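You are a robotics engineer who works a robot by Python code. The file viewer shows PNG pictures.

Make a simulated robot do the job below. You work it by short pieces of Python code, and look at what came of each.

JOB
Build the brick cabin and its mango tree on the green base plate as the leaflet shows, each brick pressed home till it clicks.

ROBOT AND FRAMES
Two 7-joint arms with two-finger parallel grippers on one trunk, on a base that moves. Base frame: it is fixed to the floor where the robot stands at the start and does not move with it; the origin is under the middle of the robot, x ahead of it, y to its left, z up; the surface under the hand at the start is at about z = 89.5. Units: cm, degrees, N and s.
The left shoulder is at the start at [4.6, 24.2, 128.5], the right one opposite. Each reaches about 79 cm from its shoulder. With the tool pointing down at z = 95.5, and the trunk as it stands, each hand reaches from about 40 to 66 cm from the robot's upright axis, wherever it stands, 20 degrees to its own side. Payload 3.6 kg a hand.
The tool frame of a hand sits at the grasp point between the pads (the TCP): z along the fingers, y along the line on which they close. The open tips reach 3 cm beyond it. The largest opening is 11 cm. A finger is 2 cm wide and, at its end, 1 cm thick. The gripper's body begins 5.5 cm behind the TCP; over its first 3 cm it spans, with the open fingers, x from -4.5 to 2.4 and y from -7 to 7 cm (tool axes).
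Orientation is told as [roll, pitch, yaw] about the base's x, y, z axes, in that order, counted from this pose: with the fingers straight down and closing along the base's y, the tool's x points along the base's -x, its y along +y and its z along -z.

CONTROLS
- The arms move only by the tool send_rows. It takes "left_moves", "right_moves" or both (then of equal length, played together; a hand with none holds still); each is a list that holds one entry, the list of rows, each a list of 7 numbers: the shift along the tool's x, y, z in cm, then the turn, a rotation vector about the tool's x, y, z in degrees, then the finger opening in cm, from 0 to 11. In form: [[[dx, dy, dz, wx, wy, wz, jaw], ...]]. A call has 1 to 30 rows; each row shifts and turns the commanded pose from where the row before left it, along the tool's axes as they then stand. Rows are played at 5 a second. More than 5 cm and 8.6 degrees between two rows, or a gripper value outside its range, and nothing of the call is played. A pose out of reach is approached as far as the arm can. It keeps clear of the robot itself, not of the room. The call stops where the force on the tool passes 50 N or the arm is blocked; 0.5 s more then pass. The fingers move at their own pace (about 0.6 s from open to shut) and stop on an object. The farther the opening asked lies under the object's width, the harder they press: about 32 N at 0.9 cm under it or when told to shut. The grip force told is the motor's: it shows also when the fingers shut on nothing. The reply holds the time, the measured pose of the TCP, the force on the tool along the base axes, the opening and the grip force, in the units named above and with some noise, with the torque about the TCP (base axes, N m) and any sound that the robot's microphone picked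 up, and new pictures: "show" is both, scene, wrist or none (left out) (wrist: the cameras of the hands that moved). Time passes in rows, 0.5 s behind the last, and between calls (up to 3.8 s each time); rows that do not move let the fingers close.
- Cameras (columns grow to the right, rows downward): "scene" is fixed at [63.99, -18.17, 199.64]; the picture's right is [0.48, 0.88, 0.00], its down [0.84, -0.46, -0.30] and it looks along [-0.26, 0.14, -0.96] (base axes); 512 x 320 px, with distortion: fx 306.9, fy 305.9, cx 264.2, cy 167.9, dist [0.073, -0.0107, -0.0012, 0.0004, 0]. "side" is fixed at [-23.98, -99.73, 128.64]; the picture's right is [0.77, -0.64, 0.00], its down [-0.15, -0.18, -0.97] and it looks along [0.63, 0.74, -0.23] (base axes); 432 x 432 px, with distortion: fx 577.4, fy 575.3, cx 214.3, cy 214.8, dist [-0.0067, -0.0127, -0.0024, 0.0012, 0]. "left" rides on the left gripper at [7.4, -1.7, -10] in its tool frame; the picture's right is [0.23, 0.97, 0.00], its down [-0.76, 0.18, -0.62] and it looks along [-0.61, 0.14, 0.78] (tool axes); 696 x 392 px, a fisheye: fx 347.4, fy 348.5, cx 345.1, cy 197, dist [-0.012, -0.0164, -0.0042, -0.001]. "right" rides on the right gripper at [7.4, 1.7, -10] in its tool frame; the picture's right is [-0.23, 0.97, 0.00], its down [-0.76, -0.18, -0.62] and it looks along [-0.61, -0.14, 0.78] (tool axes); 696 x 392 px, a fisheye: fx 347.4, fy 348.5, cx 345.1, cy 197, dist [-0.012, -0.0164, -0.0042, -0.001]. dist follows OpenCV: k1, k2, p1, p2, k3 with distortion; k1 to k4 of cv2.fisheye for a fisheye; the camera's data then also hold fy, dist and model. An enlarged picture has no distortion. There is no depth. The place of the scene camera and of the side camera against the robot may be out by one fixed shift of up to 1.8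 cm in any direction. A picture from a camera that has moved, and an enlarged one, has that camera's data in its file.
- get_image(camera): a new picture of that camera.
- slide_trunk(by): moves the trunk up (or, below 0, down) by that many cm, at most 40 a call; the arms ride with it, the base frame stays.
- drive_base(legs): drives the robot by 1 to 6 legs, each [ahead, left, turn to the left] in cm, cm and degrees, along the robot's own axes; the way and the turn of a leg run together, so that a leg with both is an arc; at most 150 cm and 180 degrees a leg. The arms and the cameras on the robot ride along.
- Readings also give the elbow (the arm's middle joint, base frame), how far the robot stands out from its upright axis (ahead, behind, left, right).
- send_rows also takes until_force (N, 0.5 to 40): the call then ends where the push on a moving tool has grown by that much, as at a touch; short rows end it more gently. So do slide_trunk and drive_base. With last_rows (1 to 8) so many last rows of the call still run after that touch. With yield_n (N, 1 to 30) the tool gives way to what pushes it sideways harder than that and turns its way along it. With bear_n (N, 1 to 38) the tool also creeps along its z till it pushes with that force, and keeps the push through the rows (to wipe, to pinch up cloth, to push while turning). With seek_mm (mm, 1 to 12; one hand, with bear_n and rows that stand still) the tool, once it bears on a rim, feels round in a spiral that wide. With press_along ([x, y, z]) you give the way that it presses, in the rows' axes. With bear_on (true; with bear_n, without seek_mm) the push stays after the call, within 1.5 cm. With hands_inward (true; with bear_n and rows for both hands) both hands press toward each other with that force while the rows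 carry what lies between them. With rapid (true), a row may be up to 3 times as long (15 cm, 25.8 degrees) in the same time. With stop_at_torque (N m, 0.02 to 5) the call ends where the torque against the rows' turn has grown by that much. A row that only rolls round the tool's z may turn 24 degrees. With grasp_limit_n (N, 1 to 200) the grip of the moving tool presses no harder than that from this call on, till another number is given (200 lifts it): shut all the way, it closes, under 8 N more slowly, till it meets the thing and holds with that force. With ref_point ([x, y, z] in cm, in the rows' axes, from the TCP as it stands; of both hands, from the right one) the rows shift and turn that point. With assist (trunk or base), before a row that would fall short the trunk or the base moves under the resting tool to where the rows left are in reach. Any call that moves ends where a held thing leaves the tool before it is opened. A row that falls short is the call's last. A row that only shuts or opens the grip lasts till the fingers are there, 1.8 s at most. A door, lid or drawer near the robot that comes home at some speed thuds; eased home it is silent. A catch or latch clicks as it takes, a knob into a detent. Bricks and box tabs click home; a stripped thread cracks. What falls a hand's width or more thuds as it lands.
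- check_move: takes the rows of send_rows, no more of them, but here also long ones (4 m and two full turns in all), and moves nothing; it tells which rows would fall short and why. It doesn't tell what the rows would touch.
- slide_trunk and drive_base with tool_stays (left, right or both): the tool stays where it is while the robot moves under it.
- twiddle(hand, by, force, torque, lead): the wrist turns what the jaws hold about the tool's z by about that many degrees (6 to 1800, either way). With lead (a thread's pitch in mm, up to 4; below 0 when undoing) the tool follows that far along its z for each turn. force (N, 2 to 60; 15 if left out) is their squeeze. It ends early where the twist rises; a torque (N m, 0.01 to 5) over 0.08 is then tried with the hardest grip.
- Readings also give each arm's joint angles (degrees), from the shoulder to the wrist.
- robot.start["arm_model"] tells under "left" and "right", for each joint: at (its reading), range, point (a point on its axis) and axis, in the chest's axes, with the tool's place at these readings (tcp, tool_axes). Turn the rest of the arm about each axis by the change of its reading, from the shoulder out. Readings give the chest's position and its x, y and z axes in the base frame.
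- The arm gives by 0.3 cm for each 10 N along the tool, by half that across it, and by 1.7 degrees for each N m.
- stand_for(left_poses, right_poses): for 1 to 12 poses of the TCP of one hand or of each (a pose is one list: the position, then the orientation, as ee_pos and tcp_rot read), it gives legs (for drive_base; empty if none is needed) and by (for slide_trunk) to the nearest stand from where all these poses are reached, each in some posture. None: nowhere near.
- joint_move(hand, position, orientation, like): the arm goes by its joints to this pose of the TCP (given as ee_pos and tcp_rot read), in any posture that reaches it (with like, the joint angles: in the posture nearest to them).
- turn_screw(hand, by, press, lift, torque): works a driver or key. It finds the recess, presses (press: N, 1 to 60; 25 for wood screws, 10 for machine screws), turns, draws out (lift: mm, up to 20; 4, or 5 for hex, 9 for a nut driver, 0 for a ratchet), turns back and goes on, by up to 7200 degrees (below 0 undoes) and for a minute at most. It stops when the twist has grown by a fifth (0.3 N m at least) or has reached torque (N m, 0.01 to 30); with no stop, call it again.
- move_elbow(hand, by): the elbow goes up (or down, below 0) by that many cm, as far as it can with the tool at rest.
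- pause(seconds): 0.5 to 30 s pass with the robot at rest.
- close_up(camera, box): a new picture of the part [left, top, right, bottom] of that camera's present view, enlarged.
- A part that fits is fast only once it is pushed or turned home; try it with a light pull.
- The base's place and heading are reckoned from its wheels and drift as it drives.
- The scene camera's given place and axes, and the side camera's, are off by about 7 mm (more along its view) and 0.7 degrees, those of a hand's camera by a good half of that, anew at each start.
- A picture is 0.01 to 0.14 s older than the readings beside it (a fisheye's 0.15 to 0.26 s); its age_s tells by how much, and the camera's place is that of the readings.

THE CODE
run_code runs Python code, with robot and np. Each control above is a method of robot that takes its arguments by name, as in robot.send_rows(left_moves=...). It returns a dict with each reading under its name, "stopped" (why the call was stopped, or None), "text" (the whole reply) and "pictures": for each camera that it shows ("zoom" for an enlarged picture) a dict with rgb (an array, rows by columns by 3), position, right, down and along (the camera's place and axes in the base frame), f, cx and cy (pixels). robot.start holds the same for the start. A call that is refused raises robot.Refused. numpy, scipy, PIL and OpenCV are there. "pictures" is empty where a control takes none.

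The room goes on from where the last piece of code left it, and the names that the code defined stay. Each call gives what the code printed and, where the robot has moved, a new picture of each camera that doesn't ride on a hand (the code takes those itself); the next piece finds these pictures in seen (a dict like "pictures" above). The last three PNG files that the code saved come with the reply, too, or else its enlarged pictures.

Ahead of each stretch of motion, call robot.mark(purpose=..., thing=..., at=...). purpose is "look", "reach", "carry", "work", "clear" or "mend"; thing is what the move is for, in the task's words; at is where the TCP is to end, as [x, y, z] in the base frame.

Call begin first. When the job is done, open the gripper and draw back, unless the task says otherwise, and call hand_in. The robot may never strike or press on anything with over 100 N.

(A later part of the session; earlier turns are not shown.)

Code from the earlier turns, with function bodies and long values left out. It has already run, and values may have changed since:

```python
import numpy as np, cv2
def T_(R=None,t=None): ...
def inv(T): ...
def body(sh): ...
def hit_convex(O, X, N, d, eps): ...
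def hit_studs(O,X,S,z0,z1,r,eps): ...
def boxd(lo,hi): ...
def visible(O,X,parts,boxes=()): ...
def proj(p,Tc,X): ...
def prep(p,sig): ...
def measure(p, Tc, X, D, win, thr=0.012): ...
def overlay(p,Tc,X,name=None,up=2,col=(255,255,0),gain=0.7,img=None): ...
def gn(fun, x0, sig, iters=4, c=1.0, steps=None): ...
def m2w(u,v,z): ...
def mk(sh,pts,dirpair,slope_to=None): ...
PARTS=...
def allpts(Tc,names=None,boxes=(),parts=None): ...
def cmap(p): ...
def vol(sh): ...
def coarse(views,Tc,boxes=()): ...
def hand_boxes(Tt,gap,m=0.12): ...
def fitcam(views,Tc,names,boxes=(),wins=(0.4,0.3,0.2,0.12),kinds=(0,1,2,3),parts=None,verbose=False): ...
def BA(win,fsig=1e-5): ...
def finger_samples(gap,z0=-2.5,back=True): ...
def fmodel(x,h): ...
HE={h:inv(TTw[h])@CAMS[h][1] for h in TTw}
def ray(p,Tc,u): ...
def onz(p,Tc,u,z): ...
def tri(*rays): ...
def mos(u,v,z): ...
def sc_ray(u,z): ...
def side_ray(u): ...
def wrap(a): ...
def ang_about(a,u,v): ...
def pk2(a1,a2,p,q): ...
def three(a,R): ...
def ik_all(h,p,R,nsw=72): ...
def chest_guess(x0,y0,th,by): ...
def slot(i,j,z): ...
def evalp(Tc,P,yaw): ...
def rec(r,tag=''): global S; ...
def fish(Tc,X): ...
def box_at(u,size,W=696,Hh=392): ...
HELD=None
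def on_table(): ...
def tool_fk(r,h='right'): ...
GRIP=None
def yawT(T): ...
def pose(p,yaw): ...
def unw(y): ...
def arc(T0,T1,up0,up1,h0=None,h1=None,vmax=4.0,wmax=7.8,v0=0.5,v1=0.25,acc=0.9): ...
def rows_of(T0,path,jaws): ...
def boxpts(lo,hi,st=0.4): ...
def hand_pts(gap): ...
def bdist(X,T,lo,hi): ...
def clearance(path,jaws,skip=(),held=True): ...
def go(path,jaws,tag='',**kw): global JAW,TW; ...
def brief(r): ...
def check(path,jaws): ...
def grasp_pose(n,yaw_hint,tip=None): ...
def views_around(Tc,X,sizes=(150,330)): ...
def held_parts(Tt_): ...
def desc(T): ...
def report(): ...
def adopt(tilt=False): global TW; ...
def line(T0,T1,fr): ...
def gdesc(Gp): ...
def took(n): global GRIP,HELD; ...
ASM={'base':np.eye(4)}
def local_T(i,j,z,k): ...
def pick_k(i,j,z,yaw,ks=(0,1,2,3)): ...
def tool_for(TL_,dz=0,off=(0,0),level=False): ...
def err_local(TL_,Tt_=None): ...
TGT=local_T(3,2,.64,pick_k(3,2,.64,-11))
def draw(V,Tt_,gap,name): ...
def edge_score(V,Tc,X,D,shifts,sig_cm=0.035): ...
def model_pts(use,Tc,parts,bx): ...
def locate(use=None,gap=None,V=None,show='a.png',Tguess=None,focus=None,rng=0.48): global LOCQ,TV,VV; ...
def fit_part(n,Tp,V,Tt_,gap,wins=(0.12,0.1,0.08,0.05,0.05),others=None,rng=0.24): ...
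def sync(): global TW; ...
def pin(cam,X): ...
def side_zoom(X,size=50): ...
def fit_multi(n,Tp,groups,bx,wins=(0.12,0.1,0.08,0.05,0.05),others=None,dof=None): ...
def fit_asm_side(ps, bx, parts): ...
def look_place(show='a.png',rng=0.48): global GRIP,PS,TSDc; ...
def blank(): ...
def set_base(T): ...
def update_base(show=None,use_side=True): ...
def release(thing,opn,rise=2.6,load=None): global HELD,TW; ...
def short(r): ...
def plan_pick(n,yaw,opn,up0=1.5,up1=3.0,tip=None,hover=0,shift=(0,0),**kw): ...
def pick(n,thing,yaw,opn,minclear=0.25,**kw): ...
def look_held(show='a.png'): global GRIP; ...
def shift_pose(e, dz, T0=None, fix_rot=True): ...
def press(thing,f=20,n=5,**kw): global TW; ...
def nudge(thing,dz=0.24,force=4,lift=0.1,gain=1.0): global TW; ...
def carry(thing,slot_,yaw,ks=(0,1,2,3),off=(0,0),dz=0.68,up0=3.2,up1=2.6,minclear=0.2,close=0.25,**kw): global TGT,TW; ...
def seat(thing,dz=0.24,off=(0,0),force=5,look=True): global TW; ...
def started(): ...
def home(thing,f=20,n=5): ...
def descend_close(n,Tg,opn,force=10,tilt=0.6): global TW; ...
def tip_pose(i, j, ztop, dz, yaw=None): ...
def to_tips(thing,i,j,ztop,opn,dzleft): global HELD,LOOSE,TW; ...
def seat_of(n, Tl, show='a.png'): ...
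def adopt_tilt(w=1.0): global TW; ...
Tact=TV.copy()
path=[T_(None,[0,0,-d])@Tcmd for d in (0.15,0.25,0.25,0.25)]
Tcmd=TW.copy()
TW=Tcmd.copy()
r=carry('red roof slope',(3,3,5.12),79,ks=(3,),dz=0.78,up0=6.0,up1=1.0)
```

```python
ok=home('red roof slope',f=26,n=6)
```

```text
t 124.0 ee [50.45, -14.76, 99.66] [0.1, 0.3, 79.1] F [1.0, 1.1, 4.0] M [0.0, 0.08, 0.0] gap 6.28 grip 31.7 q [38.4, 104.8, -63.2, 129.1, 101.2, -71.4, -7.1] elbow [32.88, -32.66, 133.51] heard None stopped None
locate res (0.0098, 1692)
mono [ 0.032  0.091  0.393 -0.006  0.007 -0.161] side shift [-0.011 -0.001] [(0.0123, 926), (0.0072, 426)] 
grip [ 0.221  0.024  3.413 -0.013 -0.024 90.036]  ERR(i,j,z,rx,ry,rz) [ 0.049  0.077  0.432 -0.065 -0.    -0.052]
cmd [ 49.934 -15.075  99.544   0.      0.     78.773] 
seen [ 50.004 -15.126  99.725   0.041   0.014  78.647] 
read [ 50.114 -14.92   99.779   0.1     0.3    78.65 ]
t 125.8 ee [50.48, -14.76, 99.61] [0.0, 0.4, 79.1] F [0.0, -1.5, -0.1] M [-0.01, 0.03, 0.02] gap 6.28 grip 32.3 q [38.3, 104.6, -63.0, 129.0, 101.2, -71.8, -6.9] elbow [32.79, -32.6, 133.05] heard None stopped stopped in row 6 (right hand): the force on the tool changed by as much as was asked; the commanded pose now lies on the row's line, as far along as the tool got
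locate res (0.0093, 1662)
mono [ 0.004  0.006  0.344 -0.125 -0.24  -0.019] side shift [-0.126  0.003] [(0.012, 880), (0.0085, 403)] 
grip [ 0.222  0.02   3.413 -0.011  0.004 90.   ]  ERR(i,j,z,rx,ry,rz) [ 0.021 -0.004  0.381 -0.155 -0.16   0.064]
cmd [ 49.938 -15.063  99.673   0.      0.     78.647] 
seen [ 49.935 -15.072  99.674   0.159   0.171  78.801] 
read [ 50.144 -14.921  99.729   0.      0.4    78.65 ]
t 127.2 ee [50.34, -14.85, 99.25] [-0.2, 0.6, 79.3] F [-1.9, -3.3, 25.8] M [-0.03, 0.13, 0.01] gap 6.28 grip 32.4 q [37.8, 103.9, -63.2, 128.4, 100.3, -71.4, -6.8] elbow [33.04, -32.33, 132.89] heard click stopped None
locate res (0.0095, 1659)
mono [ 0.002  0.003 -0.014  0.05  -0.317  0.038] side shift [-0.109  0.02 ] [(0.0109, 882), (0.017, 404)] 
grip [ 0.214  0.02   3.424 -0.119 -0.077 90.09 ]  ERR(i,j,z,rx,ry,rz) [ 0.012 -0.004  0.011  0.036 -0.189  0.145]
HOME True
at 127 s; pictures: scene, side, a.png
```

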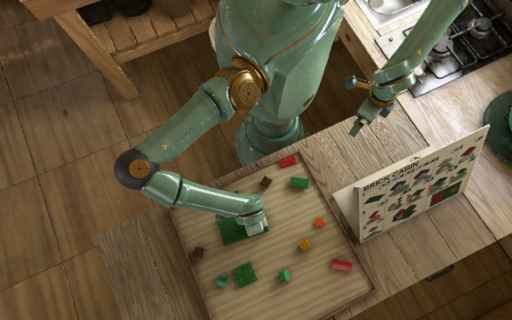

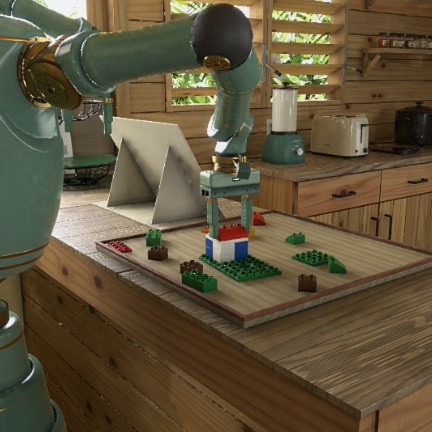

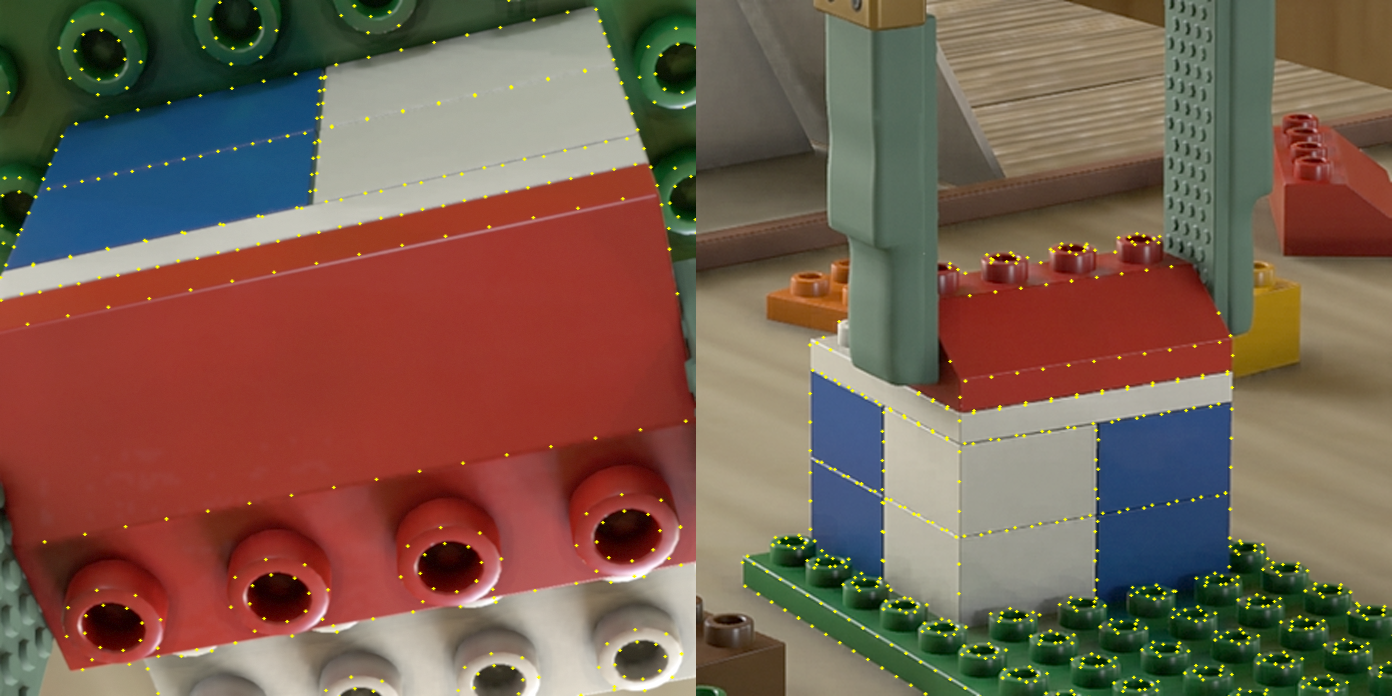

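```python
def release(thing,opn,rise=2.6,load=None):
    global HELD,TW
    load=S['right_force'][2] if load is None else load
    adopt(); n=HELD; T0=TW.copy(); TW=T_(None,[0,0,-0.037*load])@TW
    robot.mark(purpose='clear',thing=thing,at=(T0[:3,3]+[0,0,rise]).round(1).tolist())
    Tl=T_(None,[0,0,-0.1])@T0
    path=[Tl,Tl,T0]+[T_(None,[0,0,rise*f])@T0 for f in (0.12,0.45,0.8,1)]
    r=go(path,[0.0]+[opn]*6,'release '+n); ASM[n]=TGT.copy(); HELD=None; set_base(PARTS['base'][1]); short(r); return r
r=release('red roof slope',7.5); dB=update_base(); TW=dB@TW; adopt_tilt(0.7)
Tg,path,jaws,c=plan_pick('redF',-40,7.5,tip=0.4,up0=0.5,up1=3.0,h0=1.5,h1=6)
print(clearance(path,jaws,skip=('redF',))); check(path,jaws); blank()
```

```text
t 129.1 ee [50.37, -14.76, 101.82] [-0.1, 0.6, 79.3] F [-0.7, -0.8, 0.2] M [0.0, 0.0, 0.01] gap 7.45 grip 0.0 q [38.7, 107.0, -59.8, 130.6, 105.4, -74.3, -6.9] elbow [32.14, -32.36, 134.13] heard None stopped None
base moved [ 0.024  0.196 -0.128] res 0.0206 3628
redF rows 20 min clearance (0.55, 'redF') end [(1.44, 'redF'), (0.55, 'redF'), (0.55, 'redF'), (0.55, 'redF')]
[(1.55, 'redN'), (1.71, 'redN'), (2.73, 'redN'), (3.88, 'wplate'), (4.78, 'wplate'), (6.24, 'wplate'), (8.07, 'wplate'), (7.14, 'yellow'), (6.47, 'yellow'), (6.39, 'yellow'), (6.3, 'yellow'), (5.72, 'yellow'), (5.54, 'yellow'), (5.61, 'yellow'), (4.74, 'leaflet'), (4.68, 'rimL'), (2.94, 'rimL'), (1.81, 'rimL'), (1.53, 'rimL'), (1.53, 'rimL')]
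every row is in reach
at 129 s; pictures: scene, side, z.png
```

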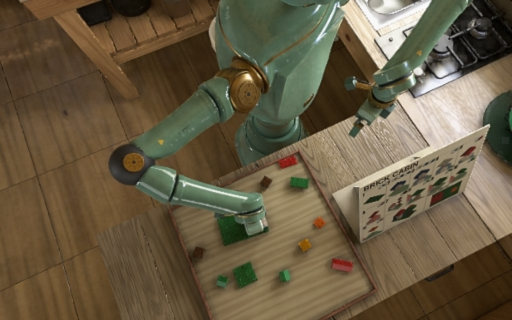

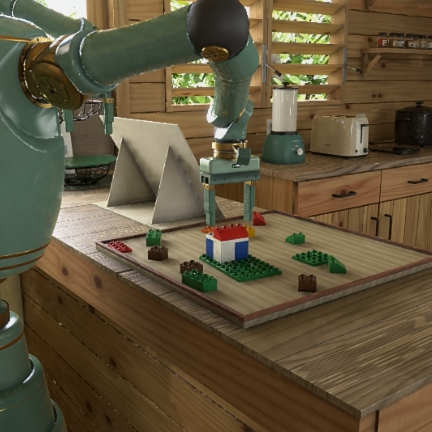

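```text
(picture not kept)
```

```python
def carry(thing,slot_,yaw,ks=(0,1,2,3),off=(0,0),dz=0.75,up0=3.2,up1=2.6,minclear=0.2,close=0.25,**kw):
    global TGT,TW
    adopt(); TGT=local_T(*slot_,pick_k(*slot_,yaw,ks)); beside=any(off)
    Th=tool_for(TGT,dz+(0.35 if beside else 0),off,level=True)
    path=arc(TW,Th,up0,up1-(0.35 if beside else 0),v1=0.5 if beside else 0.25,**kw); cl=clearance(path,S['right_finger_gap'])
    if beside: path+=[tool_for(TGT,dz+a,np.array(off)*b,level=True) for a,b in ((0.12,(1+close)/2),(0,close))]
    print('rows',len(path),'to',desc(path[-1]),'clear',[c[0] for c in cl],min(cl)); assert min(cl)[0]>=minclear
    t=robot.check_move(right_moves=[rows_of(TW,path,0)])['text']; assert 'every row is in reach' in t,t
    robot.mark(purpose='carry',thing=thing,at=tool_for(TGT)[:3,3].round(1).tolist())
    r=go(path+[path[-1]]*3,0.0,'carry '+HELD); short(r); look_place(); report(); return r
def seat(thing,dz=0.24,off=(0,0),force=5,look=True,gain=0.85):
    global TW
    adopt(); e=err_local(TGT); e[:2]=(e[:2]-off)*gain
    robot.mark(purpose='work',thing=thing,at=tool_for(TGT)[:3,3].round(1).tolist())
    z0=e[2]; zs=[max(0.55,z0-0.08),0.5,0.42,0.33,dz,dz,dz]
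    path=[shift_pose(e,z) for z in zs]
    r=go(path,0.0,'seat '+HELD,until_force=force); short(r)
    if r['stopped']: TW=T_(None,[0,0,0.38-dz])@TW
    if look: look_place(rng=0.24); report()
    return r
r=pick('redF','red roof slope',-40,7.5,tip=0.4,up0=0.5,up1=3.0,h0=1.5,h1=6)
assert 6.1<S['right_finger_gap']<6.45 and abs(GRIP[0,3])<0.35
r=carry('red roof slope',(1,3,5.12),79,ks=(1,),off=(-0.35,0),up0=3.0,up1=2.6,h0=8,h1=2.5)
```

```text
redF rows 20 min clearance (0.55, 'redF') end [(1.44, 'redF'), (0.55, 'redF'), (0.55, 'redF'), (0.55, 'redF')]
t 134.7 ee [76.86, 4.61, 93.69] [0.0, 0.1, -39.5] F [-1.2, -0.4, -0.7] M [-0.01, 0.02, 0.0] gap 6.26 grip 31.9 q [64.1, 34.7, -55.0, 51.6, 94.2, -105.2, 105.2] elbow [51.3, -8.55, 115.94] heard None stopped None
locate res (0.0027, 34)
mono [ -0.196   0.003   3.13    0.691  -0.215 -89.954] grip [ -0.368  -0.041   3.368   0.691  -0.215 -89.954] res 0.0093 1001
cmd [ 76.757   4.017  94.144   0.      0.    -39.957] 
seen [ 76.626   4.361  94.13   -0.077   0.15  -39.851] 
read [ 76.675   4.242  93.809   0.      0.1   -39.95 ]
Traceback (most recent call last):
  File "code70", line 23, in <module>
    assert 6.1<S['right_finger_gap']<6.45 and abs(GRIP[0,3])<0.35
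           ^^^^^^^^^^^^^^^^^^^^^^^^^^^^^^^^^^^^^^^^^^^^^^^^^^^^^^
AssertionError
at 135 s; pictures: scene, side, a.png
```

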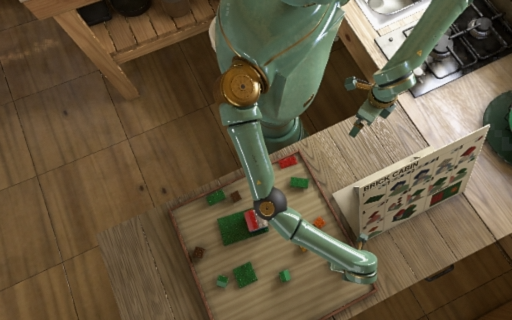

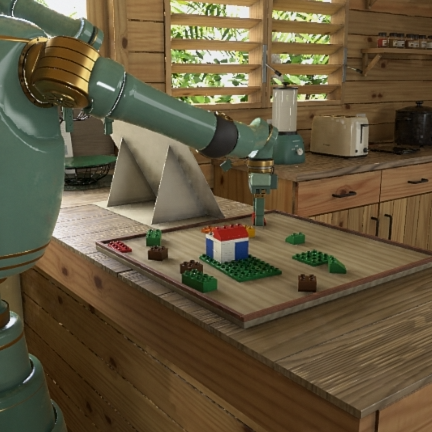

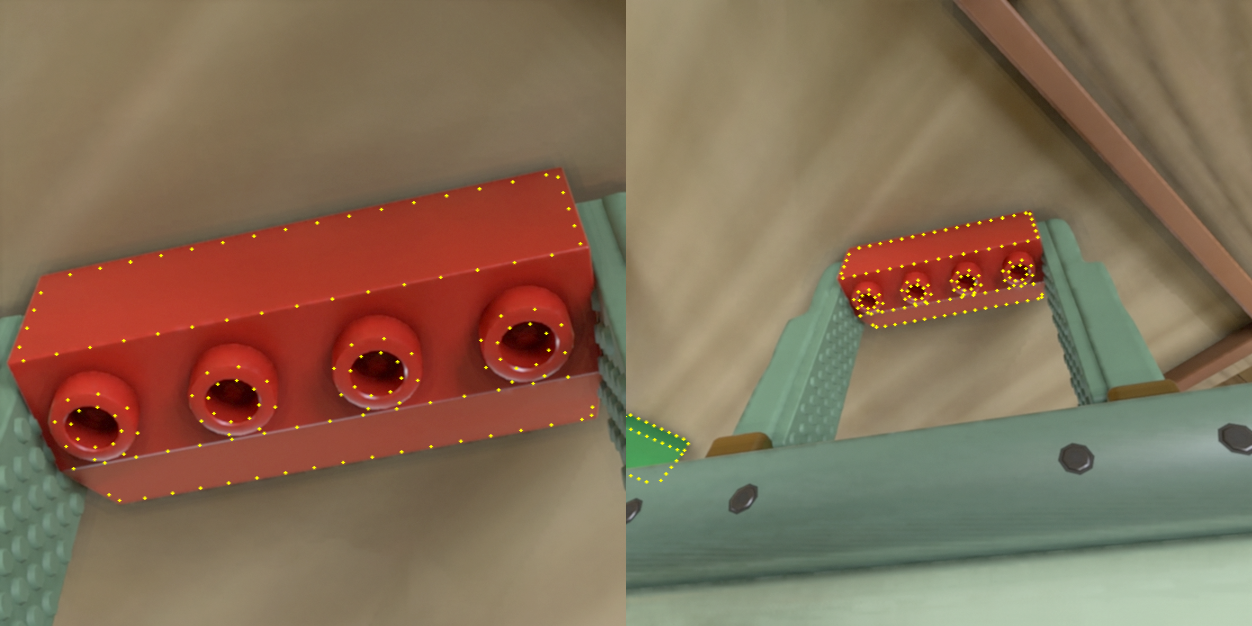

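```python
Tp,e,nn=fit_part(HELD,TV@GRIP@T_(None,[0,0,0.2]),VV,TV,S['right_finger_gap'],rng=0.3); GRIP=inv(TV)@Tp; print(gdesc(GRIP),e)
assert abs(GRIP[2,3]-3.13)<0.06
TV=TW.copy(); TV[:3,3]+=[-0.05,0.1,-0.1]
r=carry('red roof slope',(1,3,5.12),79,ks=(1,),off=(-0.4,0),dz=0.8,up0=3.0,up1=2.6,h0=8,h1=2.5)
```

```text
[ -0.196   0.003   3.13    0.691  -0.215 -89.954] 0.009328071401773191
rows 23 to [ 50.678 -12.296  99.812   0.      0.     78.562] clear [1.94, 2.71, 4.83, 4.64, 5.42, 6.38, 6.5, 6.77, 7.07, 7.31, 7.5, 7.69, 7.79, 6.45, 5.23, 4.43, 3.37, 2.23, 1.02, 0.4, 0.39] (0.39, 'redN')
t 140.0 ee [50.89, -12.11, 99.7] [-0.1, 0.2, 79.1] F [-0.6, -0.1, 0.1] M [0.02, -0.05, 0.0] gap 6.26 grip 31.7 q [33.0, 100.7, -55.0, 130.0, 101.4, -75.8, -0.5] elbow [34.6, -32.1, 132.14] heard None stopped None
locate res (0.0093, 1210)
mono [-0.003 -0.04   0.843  0.194  0.817  0.117] side shift [-0.007  0.013] [(0.0085, 812), (0.0164, 303)] 
grip [ -0.19    0.014   3.122   0.569  -0.268 -89.973]  ERR(i,j,z,rx,ry,rz) [ 0.023 -0.05   0.876  0.311  0.67   0.039]
cmd [ 50.678 -12.296  99.812   0.      0.     78.562] 
seen [ 50.613 -12.408  99.879  -0.043  -0.101  78.619] 
read [ 50.575 -12.274  99.819  -0.1     0.2    78.65 ]
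at 140 s; pictures: scene, side, a.png
```

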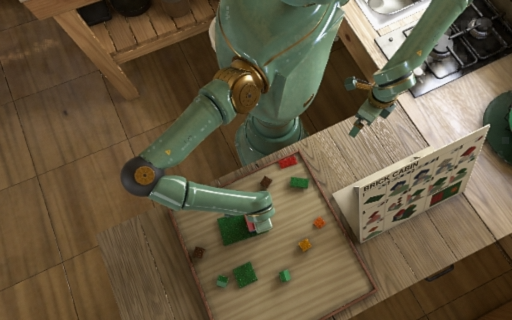

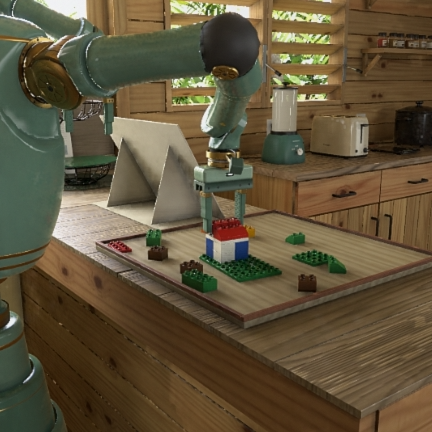

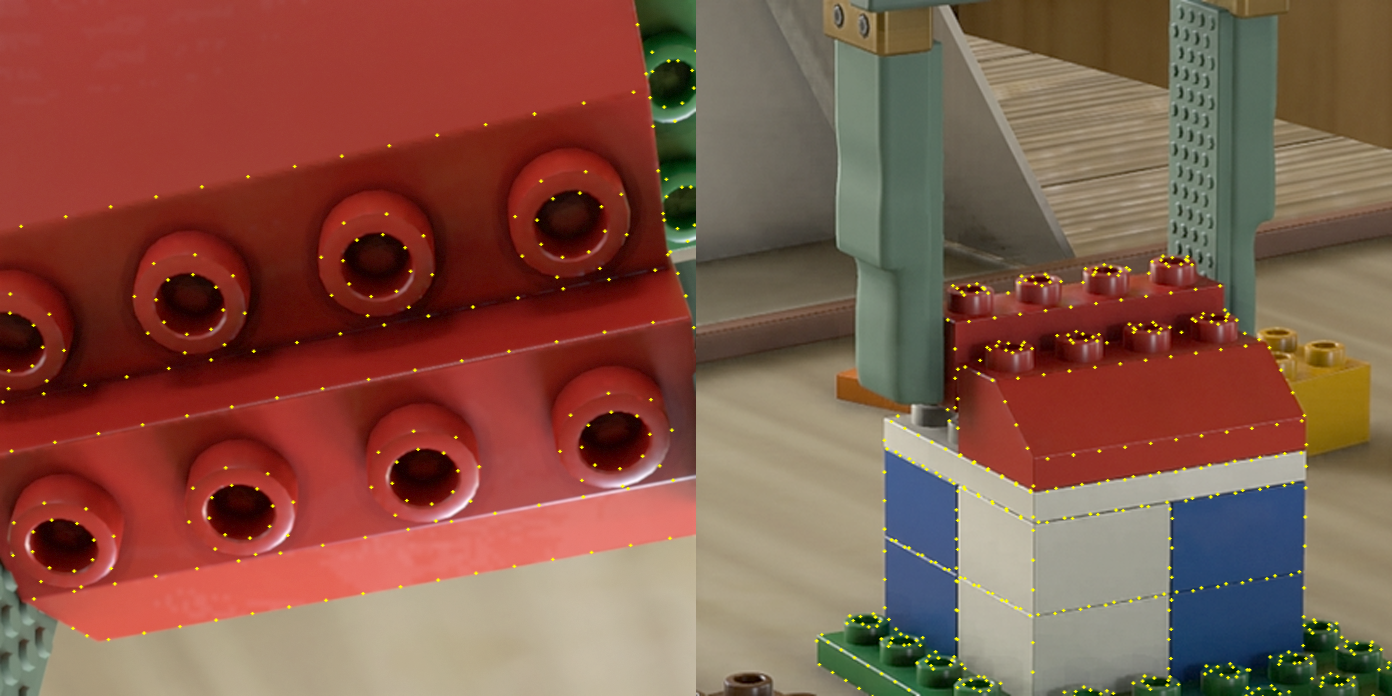

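```python
ok=home('red roof slope',f=26,n=6)
```

```text
t 141.6 ee [51.06, -12.23, 99.22] [0.0, 0.2, 79.1] F [-0.6, -0.5, 0.5] M [0.01, 0.05, 0.0] gap 6.26 grip 31.7 q [32.7, 99.9, -55.3, 129.4, 100.6, -75.5, -0.5] elbow [34.83, -32.08, 131.31] heard None stopped None
locate res (0.0093, 1201)
mono [-0.021 -0.004  0.36   0.069  0.845  0.204] side shift [-0.038  0.026] [(0.0077, 788), (0.0145, 297)] 
grip [ -0.2     0.01    3.135   0.65   -0.22  -89.939]  ERR(i,j,z,rx,ry,rz) [-0.015 -0.003  0.366  0.201  0.801  0.122]
cmd [ 50.659 -12.397  99.243   0.      0.     78.58 ] 
seen [ 50.665 -12.392  99.382   0.019  -0.152  78.667] 
read [ 50.744 -12.395  99.339   0.      0.2    78.65 ]
t 143.0 ee [51.04, -12.1, 99.03] [-0.1, 0.3, 79.1] F [0.0, -1.8, 24.4] M [-0.06, 0.18, -0.02] gap 6.26 grip 32.2 q [32.3, 99.3, -55.5, 128.8, 99.9, -75.3, -0.5] elbow [34.84, -31.74, 131.24] heard click stopped None
locate res (0.0088, 1204)
mono [-0.015 -0.01   0.019  0.154  0.701  0.337] side shift [-0.053  0.013] [(0.0081, 775), (0.0141, 249)] 
grip [ -0.2     0.022   3.133   0.641   0.067 -89.694]  ERR(i,j,z,rx,ry,rz) [-0.017 -0.014  0.016  0.116  0.689  0.376]
HOME True
at 143 s; pictures: scene, side, a.png
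```

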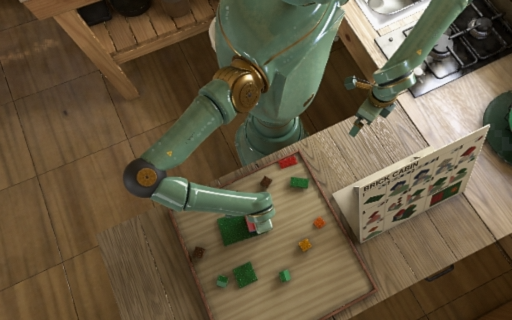

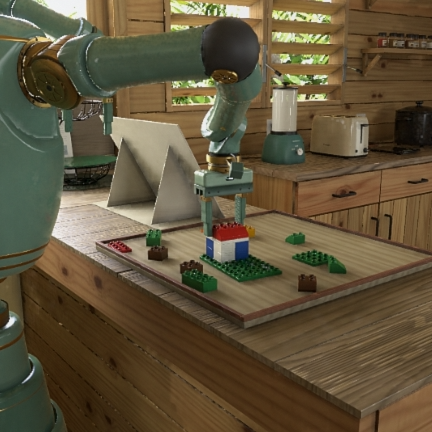

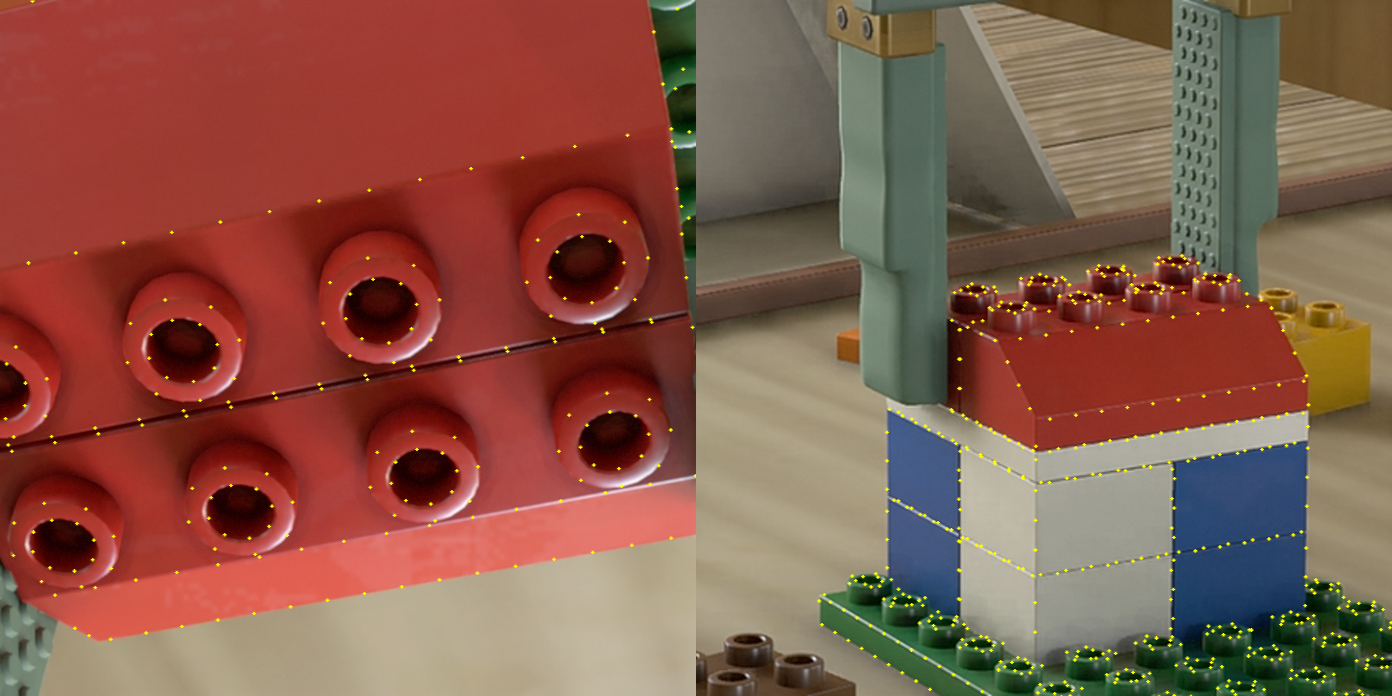

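```python
r=release('red roof slope',7.4,rise=3.0); dB=update_base(); TW=dB@TW
robot.mark(purpose='reach',thing='red 2x4 plate',at=grasp_pose('rplate',170)[:3,3].round(1).tolist())
r=rec(robot.slide_trunk(by=9,tool_stays='right'),'trunk'); short(r); print(r['left_ee_pos'],r['chest position'],r['chest axes'])
dB=update_base(); locate(use=list(ASM),show=None); report(); adopt()
Tg_,path,jaws,c=plan_pick('rplate',170,7.3,tip=0.1,hover=1.7,up0=0.3,up1=3.6,h0=1.0,h1=5)
print(clearance(path+[Tg_],jaws+[7.3],skip=('rplate',))); check(path+[Tg_],jaws+[7.3]); blank()
```

```text
t 145.0 ee [51.02, -11.99, 101.86] [0.1, 0.3, 79.0] F [-0.3, 0.6, -1.0] M [0.02, -0.01, 0.0] gap 7.36 grip 0.1 q [33.7, 102.3, -52.0, 130.8, 106.0, -78.6, -0.5] elbow [33.89, -32.34, 132.86] heard None stopped None
base moved [-0.018  0.106 -0.106] res 0.0212 4258
t 147.1 ee [51.12, -11.99, 101.76] [0.2, 0.2, 78.9] F [0.1, 0.0, 0.2] M [0.02, -0.01, -0.01] gap 7.36 grip 0.0 q [26.0, 89.5, -57.7, 120.7, 91.3, -73.1, -0.5] elbow [35.85, -31.91, 135.32] heard None stopped None
[42.43, 28.13, 125.9] [10.43, 17.67, 137.23] [[0.9242, 0.3805, -0.0331], [-0.3807, 0.9247, 0.0002], [0.0307, 0.0124, 0.9995]]
base moved [0.003 0.    0.001] res 0.021 4207
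locate res (0.0096, 1767)
cmd [ 50.775 -12.388 102.03    0.      0.     78.572] 
seen [ 50.806 -12.357 101.893   0.26   -0.04   78.55 ] 
read [ 50.806 -12.156 101.879   0.2     0.2    78.45 ]
rplate rows 16 min clearance (0.91, 'rimN') end [(3.68, 'rplate'), (2.34, 'rimN'), (1.37, 'rimN'), (0.91, 'rimN')]
[(1.29, 'redF'), (1.76, 'redF'), (2.12, 'redF'), (3.44, 'redF'), (5.04, 'redF'), (6.15, 'brownB'), (5.94, 'brownB'), (5.68, 'brownB'), (5.36, 'brownB'), (4.94, 'green4A'), (4.84, 'brownB'), (5.06, 'brownB'), (3.77, 'rimN'), (2.34, 'rimN'), (1.37, 'rimN'), (0.91, 'rimN'), (0.42, 'rimN')]
every row is in reach
at 147 s; pictures: scene, side, z.png
```

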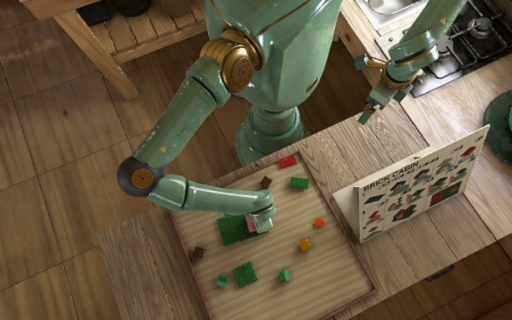

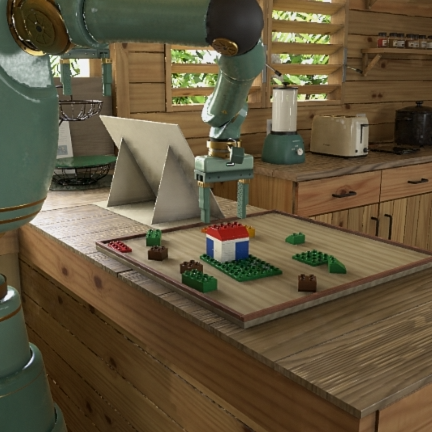

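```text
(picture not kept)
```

```python
r=go(path+[path[-1]]*3,jaws+[7.3]*3,'hover rplate'); short(r)
locate(V=views_around(TW@HE['right'],np.array([37.5,6.7,91.5]),(200,392))); report()
```

```text
t 150.9 ee [37.23, 6.89, 95.4] [0.0, 0.0, 170.5] F [-0.1, 0.1, -0.2] M [0.01, -0.01, 0.02] gap 7.36 grip 0.0 q [26.3, 52.9, -73.1, 132.4, 70.5, -105.1, -40.2] elbow [39.37, -21.88, 118.35] heard None stopped None
locate res (0.0079, 931)
cmd [ 37.217   6.681  95.544   0.      0.    170.115] 
seen [ 36.958   6.677  95.547  -0.166   0.604 170.153] 
read [ 37.064   6.833  95.519   0.      0.    170.05 ]
at 151 s; pictures: scene, side, a.png
```

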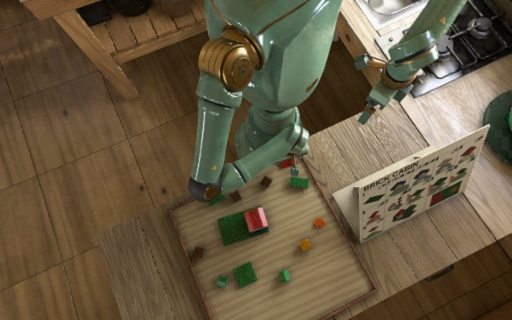

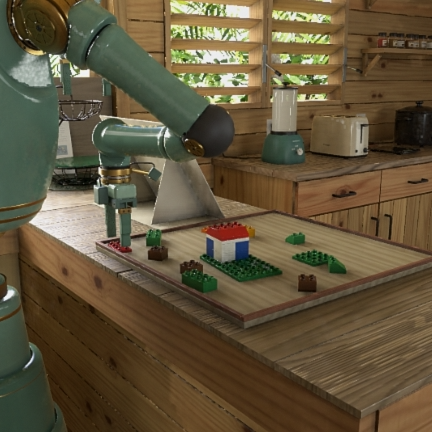

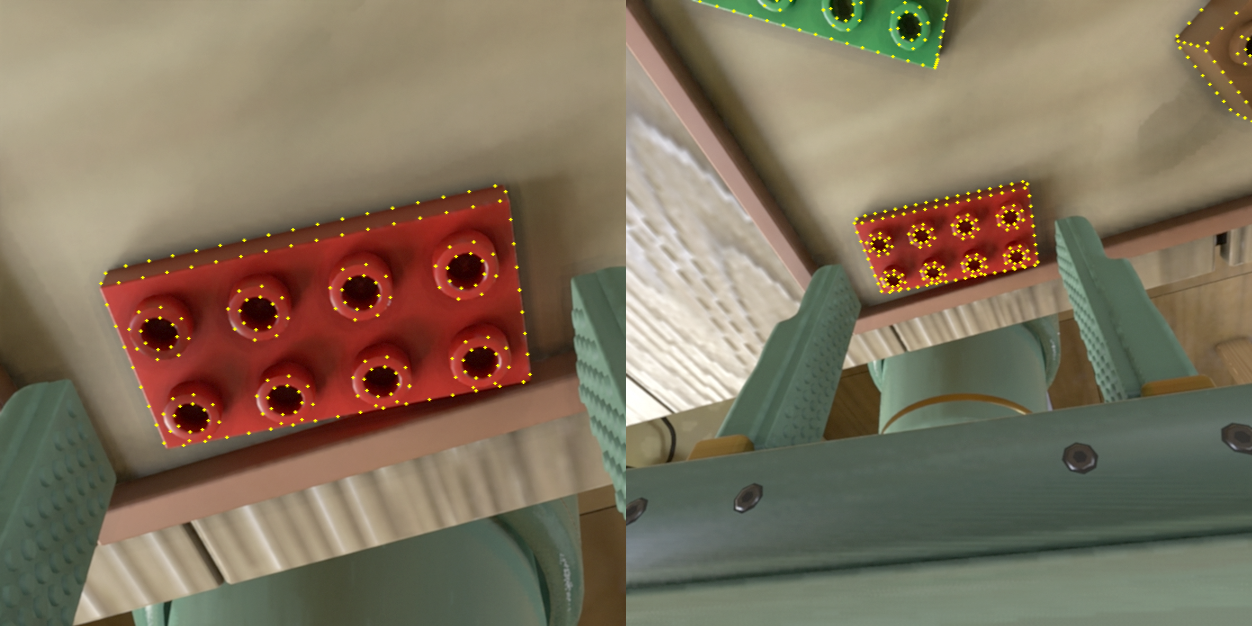

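```python
r=descend_close('rplate',Tg_,7.3,tilt=0.0)
if not r['stopped']: took('rplate'); look_held(); report()
else: locate(); report()
```

```text
t 153.3 ee [37.52, 6.9, 93.81] [0.0, 0.0, 170.5] F [0.3, -0.3, 0.8] M [0.01, -0.04, 0.02] gap 6.28 grip 31.6 q [25.2, 52.0, -73.4, 129.0, 67.7, -101.9, -43.0] elbow [39.13, -21.7, 117.71] heard None stopped None
locate res (0.0075, 149)
mono [-0.141 -0.003  3.125 -0.835 -0.051 90.002] grip [-0.195 -0.017  3.209 -0.835 -0.051 90.002] res 0.0077 1202
cmd [ 37.217   6.681  93.844   0.      0.    170.115] 
seen [ 37.316   6.702  93.967  -0.279  -0.74  170.347] 
read [ 37.354   6.841  93.929   0.      0.    170.05 ]
at 153 s; pictures: scene, side, a.png
```

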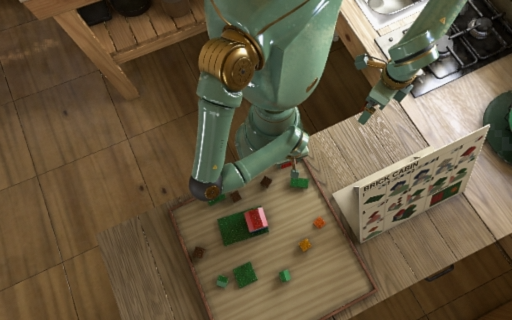

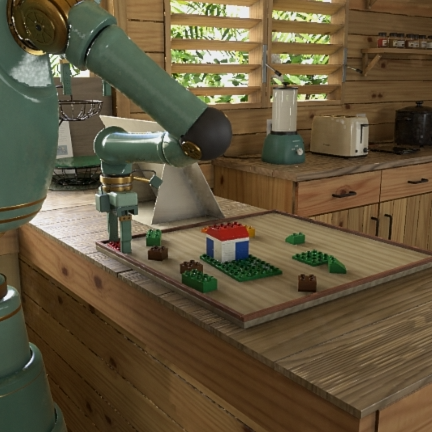

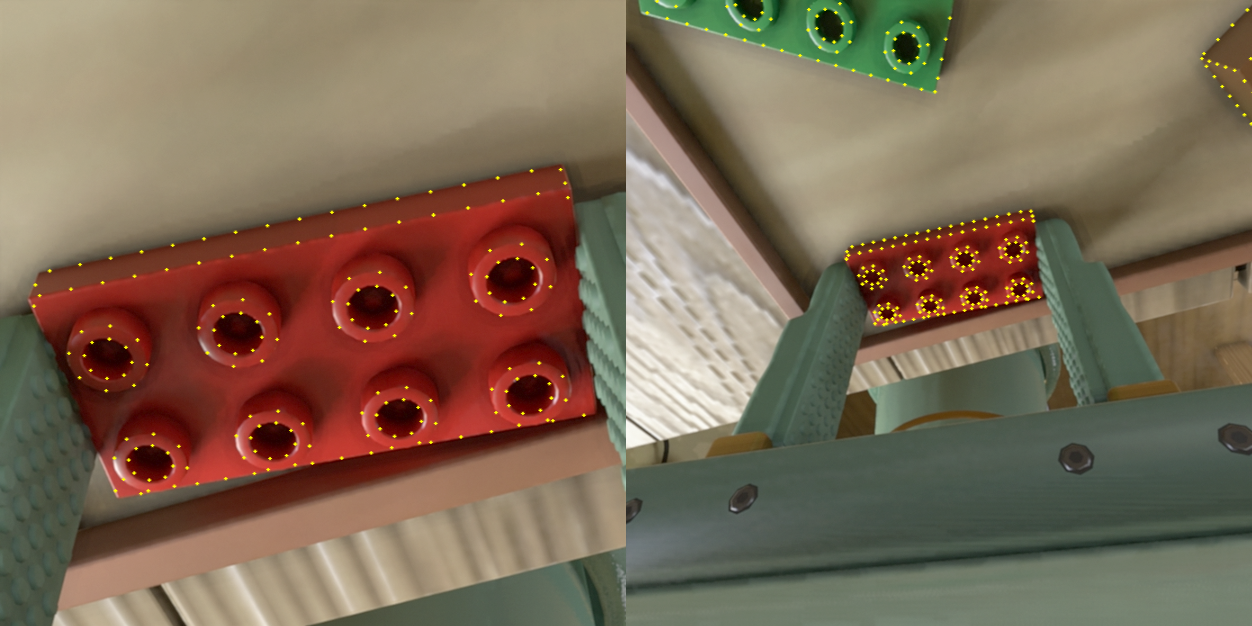

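```python
GRIP[:3,3]=[-0.141,-0.003,3.125]; TV[2,3]=93.89
r=carry('red 2x4 plate',(2,3,7.04),79,ks=(1,3),dz=0.8,up0=3.0,up1=1.2,h0=7,h1=2.5,minclear=0.05)
```

```text
rows 17 to [ 50.463 -13.915 101.726   0.      0.     78.501] clear [-0.03, 1.73, 4.16, 5.03, 5.35, 6.03, 6.57, 7.0, 6.05, 4.43, 3.29, 2.94, 2.63, 2.4, 1.83, 0.85, 0.36] (-0.03, 'rimN')
Traceback (most recent call last):
  File "code76", line 3, in <module>
    r=carry('red 2x4 plate',(2,3,7.04),79,ks=(1,3),dz=0.8,up0=3.0,up1=1.2,h0=7,h1=2.5,minclear=0.05)
  File "code70", line 8, in carry
    print('rows',len(path),'to',desc(path[-1]),'clear',[c[0] for c in cl],min(cl)); assert min(cl)[0]>=minclear
                                                                                           ^^^^^^^^^^^^^^^^^^^^
AssertionError
at 153 s; pictures: none, as the robot has not moved
```

```python
arc0=arc
def arc(T0,T1,up0,up1,away=(0,0,0),**kw): return arc0(T_(None,away)@T0,T1,up0,up1,**kw)
r=carry('red 2x4 plate',(2,3,7.04),79,ks=(1,3),dz=0.8,up0=3.0,up1=1.2,h0=7,h1=2.5,minclear=0.15,away=(0.3,0,0))
```

```text
rows 17 to [ 50.463 -13.915 101.726   0.      0.     78.501] clear [0.27, 1.75, 4.19, 4.91, 5.33, 6.03, 6.57, 7.01, 5.99, 4.4, 3.29, 2.94, 2.63, 2.4, 1.83, 0.85, 0.36] (0.27, 'rimN')
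t 157.4 ee [50.83, -13.6, 101.68] [-0.2, -0.1, 78.6] F [0.2, 0.1, -0.9] M [0.05, -0.03, 0.02] gap 6.28 grip 31.7 q [26.6, 92.2, -60.7, 120.1, 90.6, -68.4, -3.7] elbow [35.11, -32.27, 136.38] heard None stopped None
locate res (0.0101, 1253)
mono [ 0.134  0.026  0.814 -0.128  0.205 -0.307] side shift [-0.013  0.017] [(0.0089, 1135), (0.0147, 501)] 
grip [-0.113  0.017  3.104  0.463  0.167 89.886]  ERR(i,j,z,rx,ry,rz) [ 0.132  0.026  0.812  0.114 -0.022 -0.479]
cmd [ 50.463 -13.915 101.726   0.      0.     78.501] 
seen [ 50.484 -14.05  101.716   0.053  -0.441  78.139] 
read [ 50.503 -13.763 101.799  -0.2    -0.1    78.15 ]
at 157 s; pictures: scene, side, a.png
```

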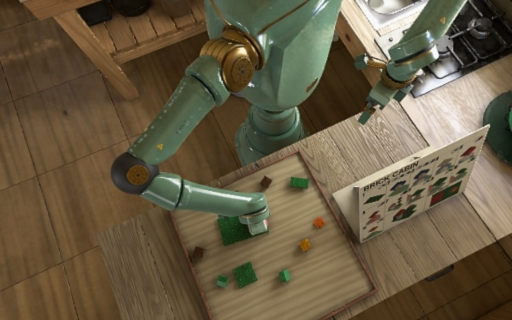

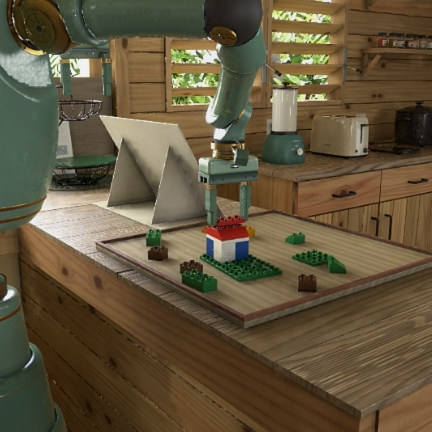

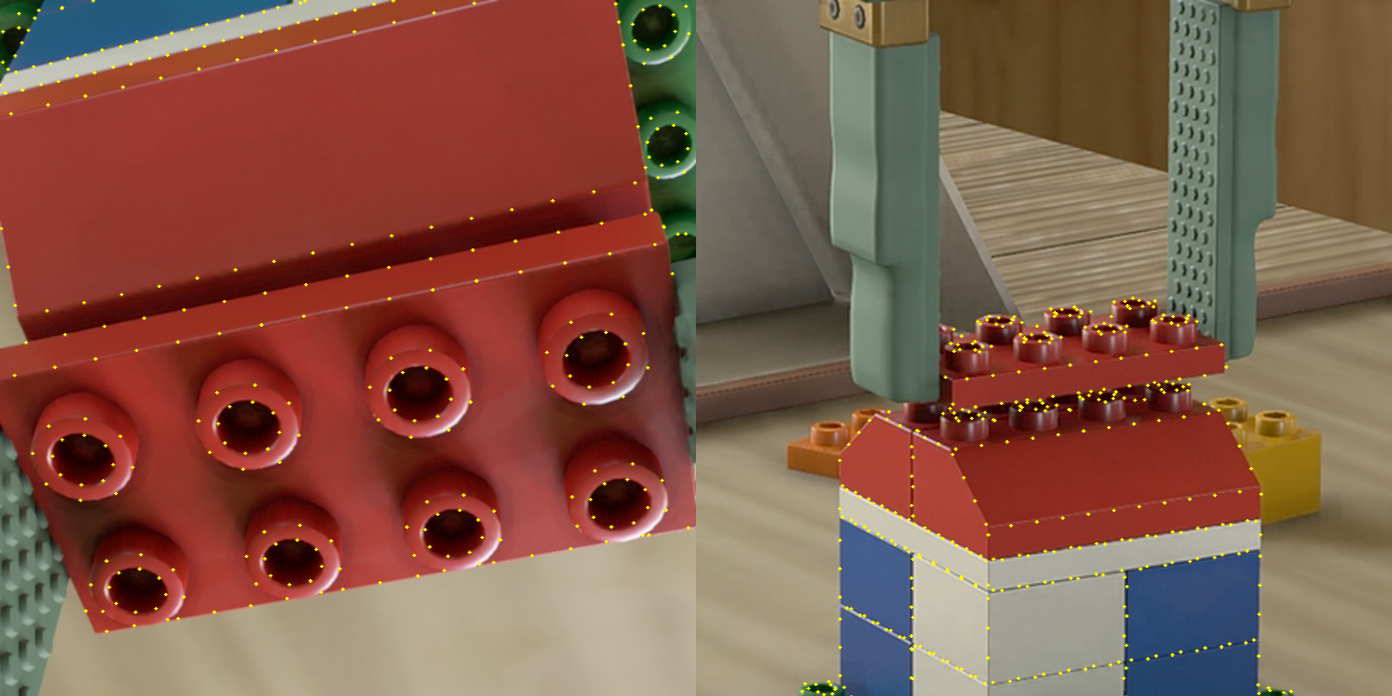

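```python
ok=home('red 2x4 plate',f=26,n=6)
```

```text
t 159.0 ee [50.83, -13.69, 101.29] [-0.1, -0.1, 79.1] F [0.7, -0.9, 2.3] M [0.01, -0.03, 0.0] gap 6.28 grip 32.0 q [26.3, 91.4, -60.9, 119.7, 89.8, -68.2, -3.9] elbow [35.17, -32.11, 136.51] heard None stopped None
locate res (0.0098, 1228)
mono [ 0.021 -0.006  0.364 -0.065  0.273  0.295] side shift [-0.007  0.037] [(0.0086, 1134), (0.0122, 499)] 
grip [-0.123  0.016  3.117  0.277  0.066 89.943]  ERR(i,j,z,rx,ry,rz) [ 0.009 -0.006  0.347  0.097  0.144  0.175]
cmd [ 50.485 -13.936 101.144   0.      0.     78.618] 
seen [ 50.472 -13.93  101.265  -0.032  -0.42   78.735] 
read [ 50.502 -13.853 101.409  -0.1    -0.1    78.65 ]
t 160.4 ee [50.81, -13.62, 100.85] [-0.3, 0.2, 79.1] F [-1.9, -2.8, 23.1] M [-0.06, 0.07, 0.02] gap 6.28 grip 31.8 q [26.0, 90.8, -61.0, 119.0, 89.1, -68.0, -3.9] elbow [35.12, -32.17, 136.04] heard click stopped None
locate res (0.0106, 1309)
mono [-0.007 -0.003 -0.02   0.3    0.01   0.226] side shift [-0.005  0.033] [(0.009, 1174), (0.0118, 508)] 
grip [-0.1    0.022  3.081  0.441  0.063 90.012]  ERR(i,j,z,rx,ry,rz) [ 0.013 -0.013  0.013  0.344 -0.232  0.218]
HOME True
at 160 s; pictures: scene, side, a.png
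```

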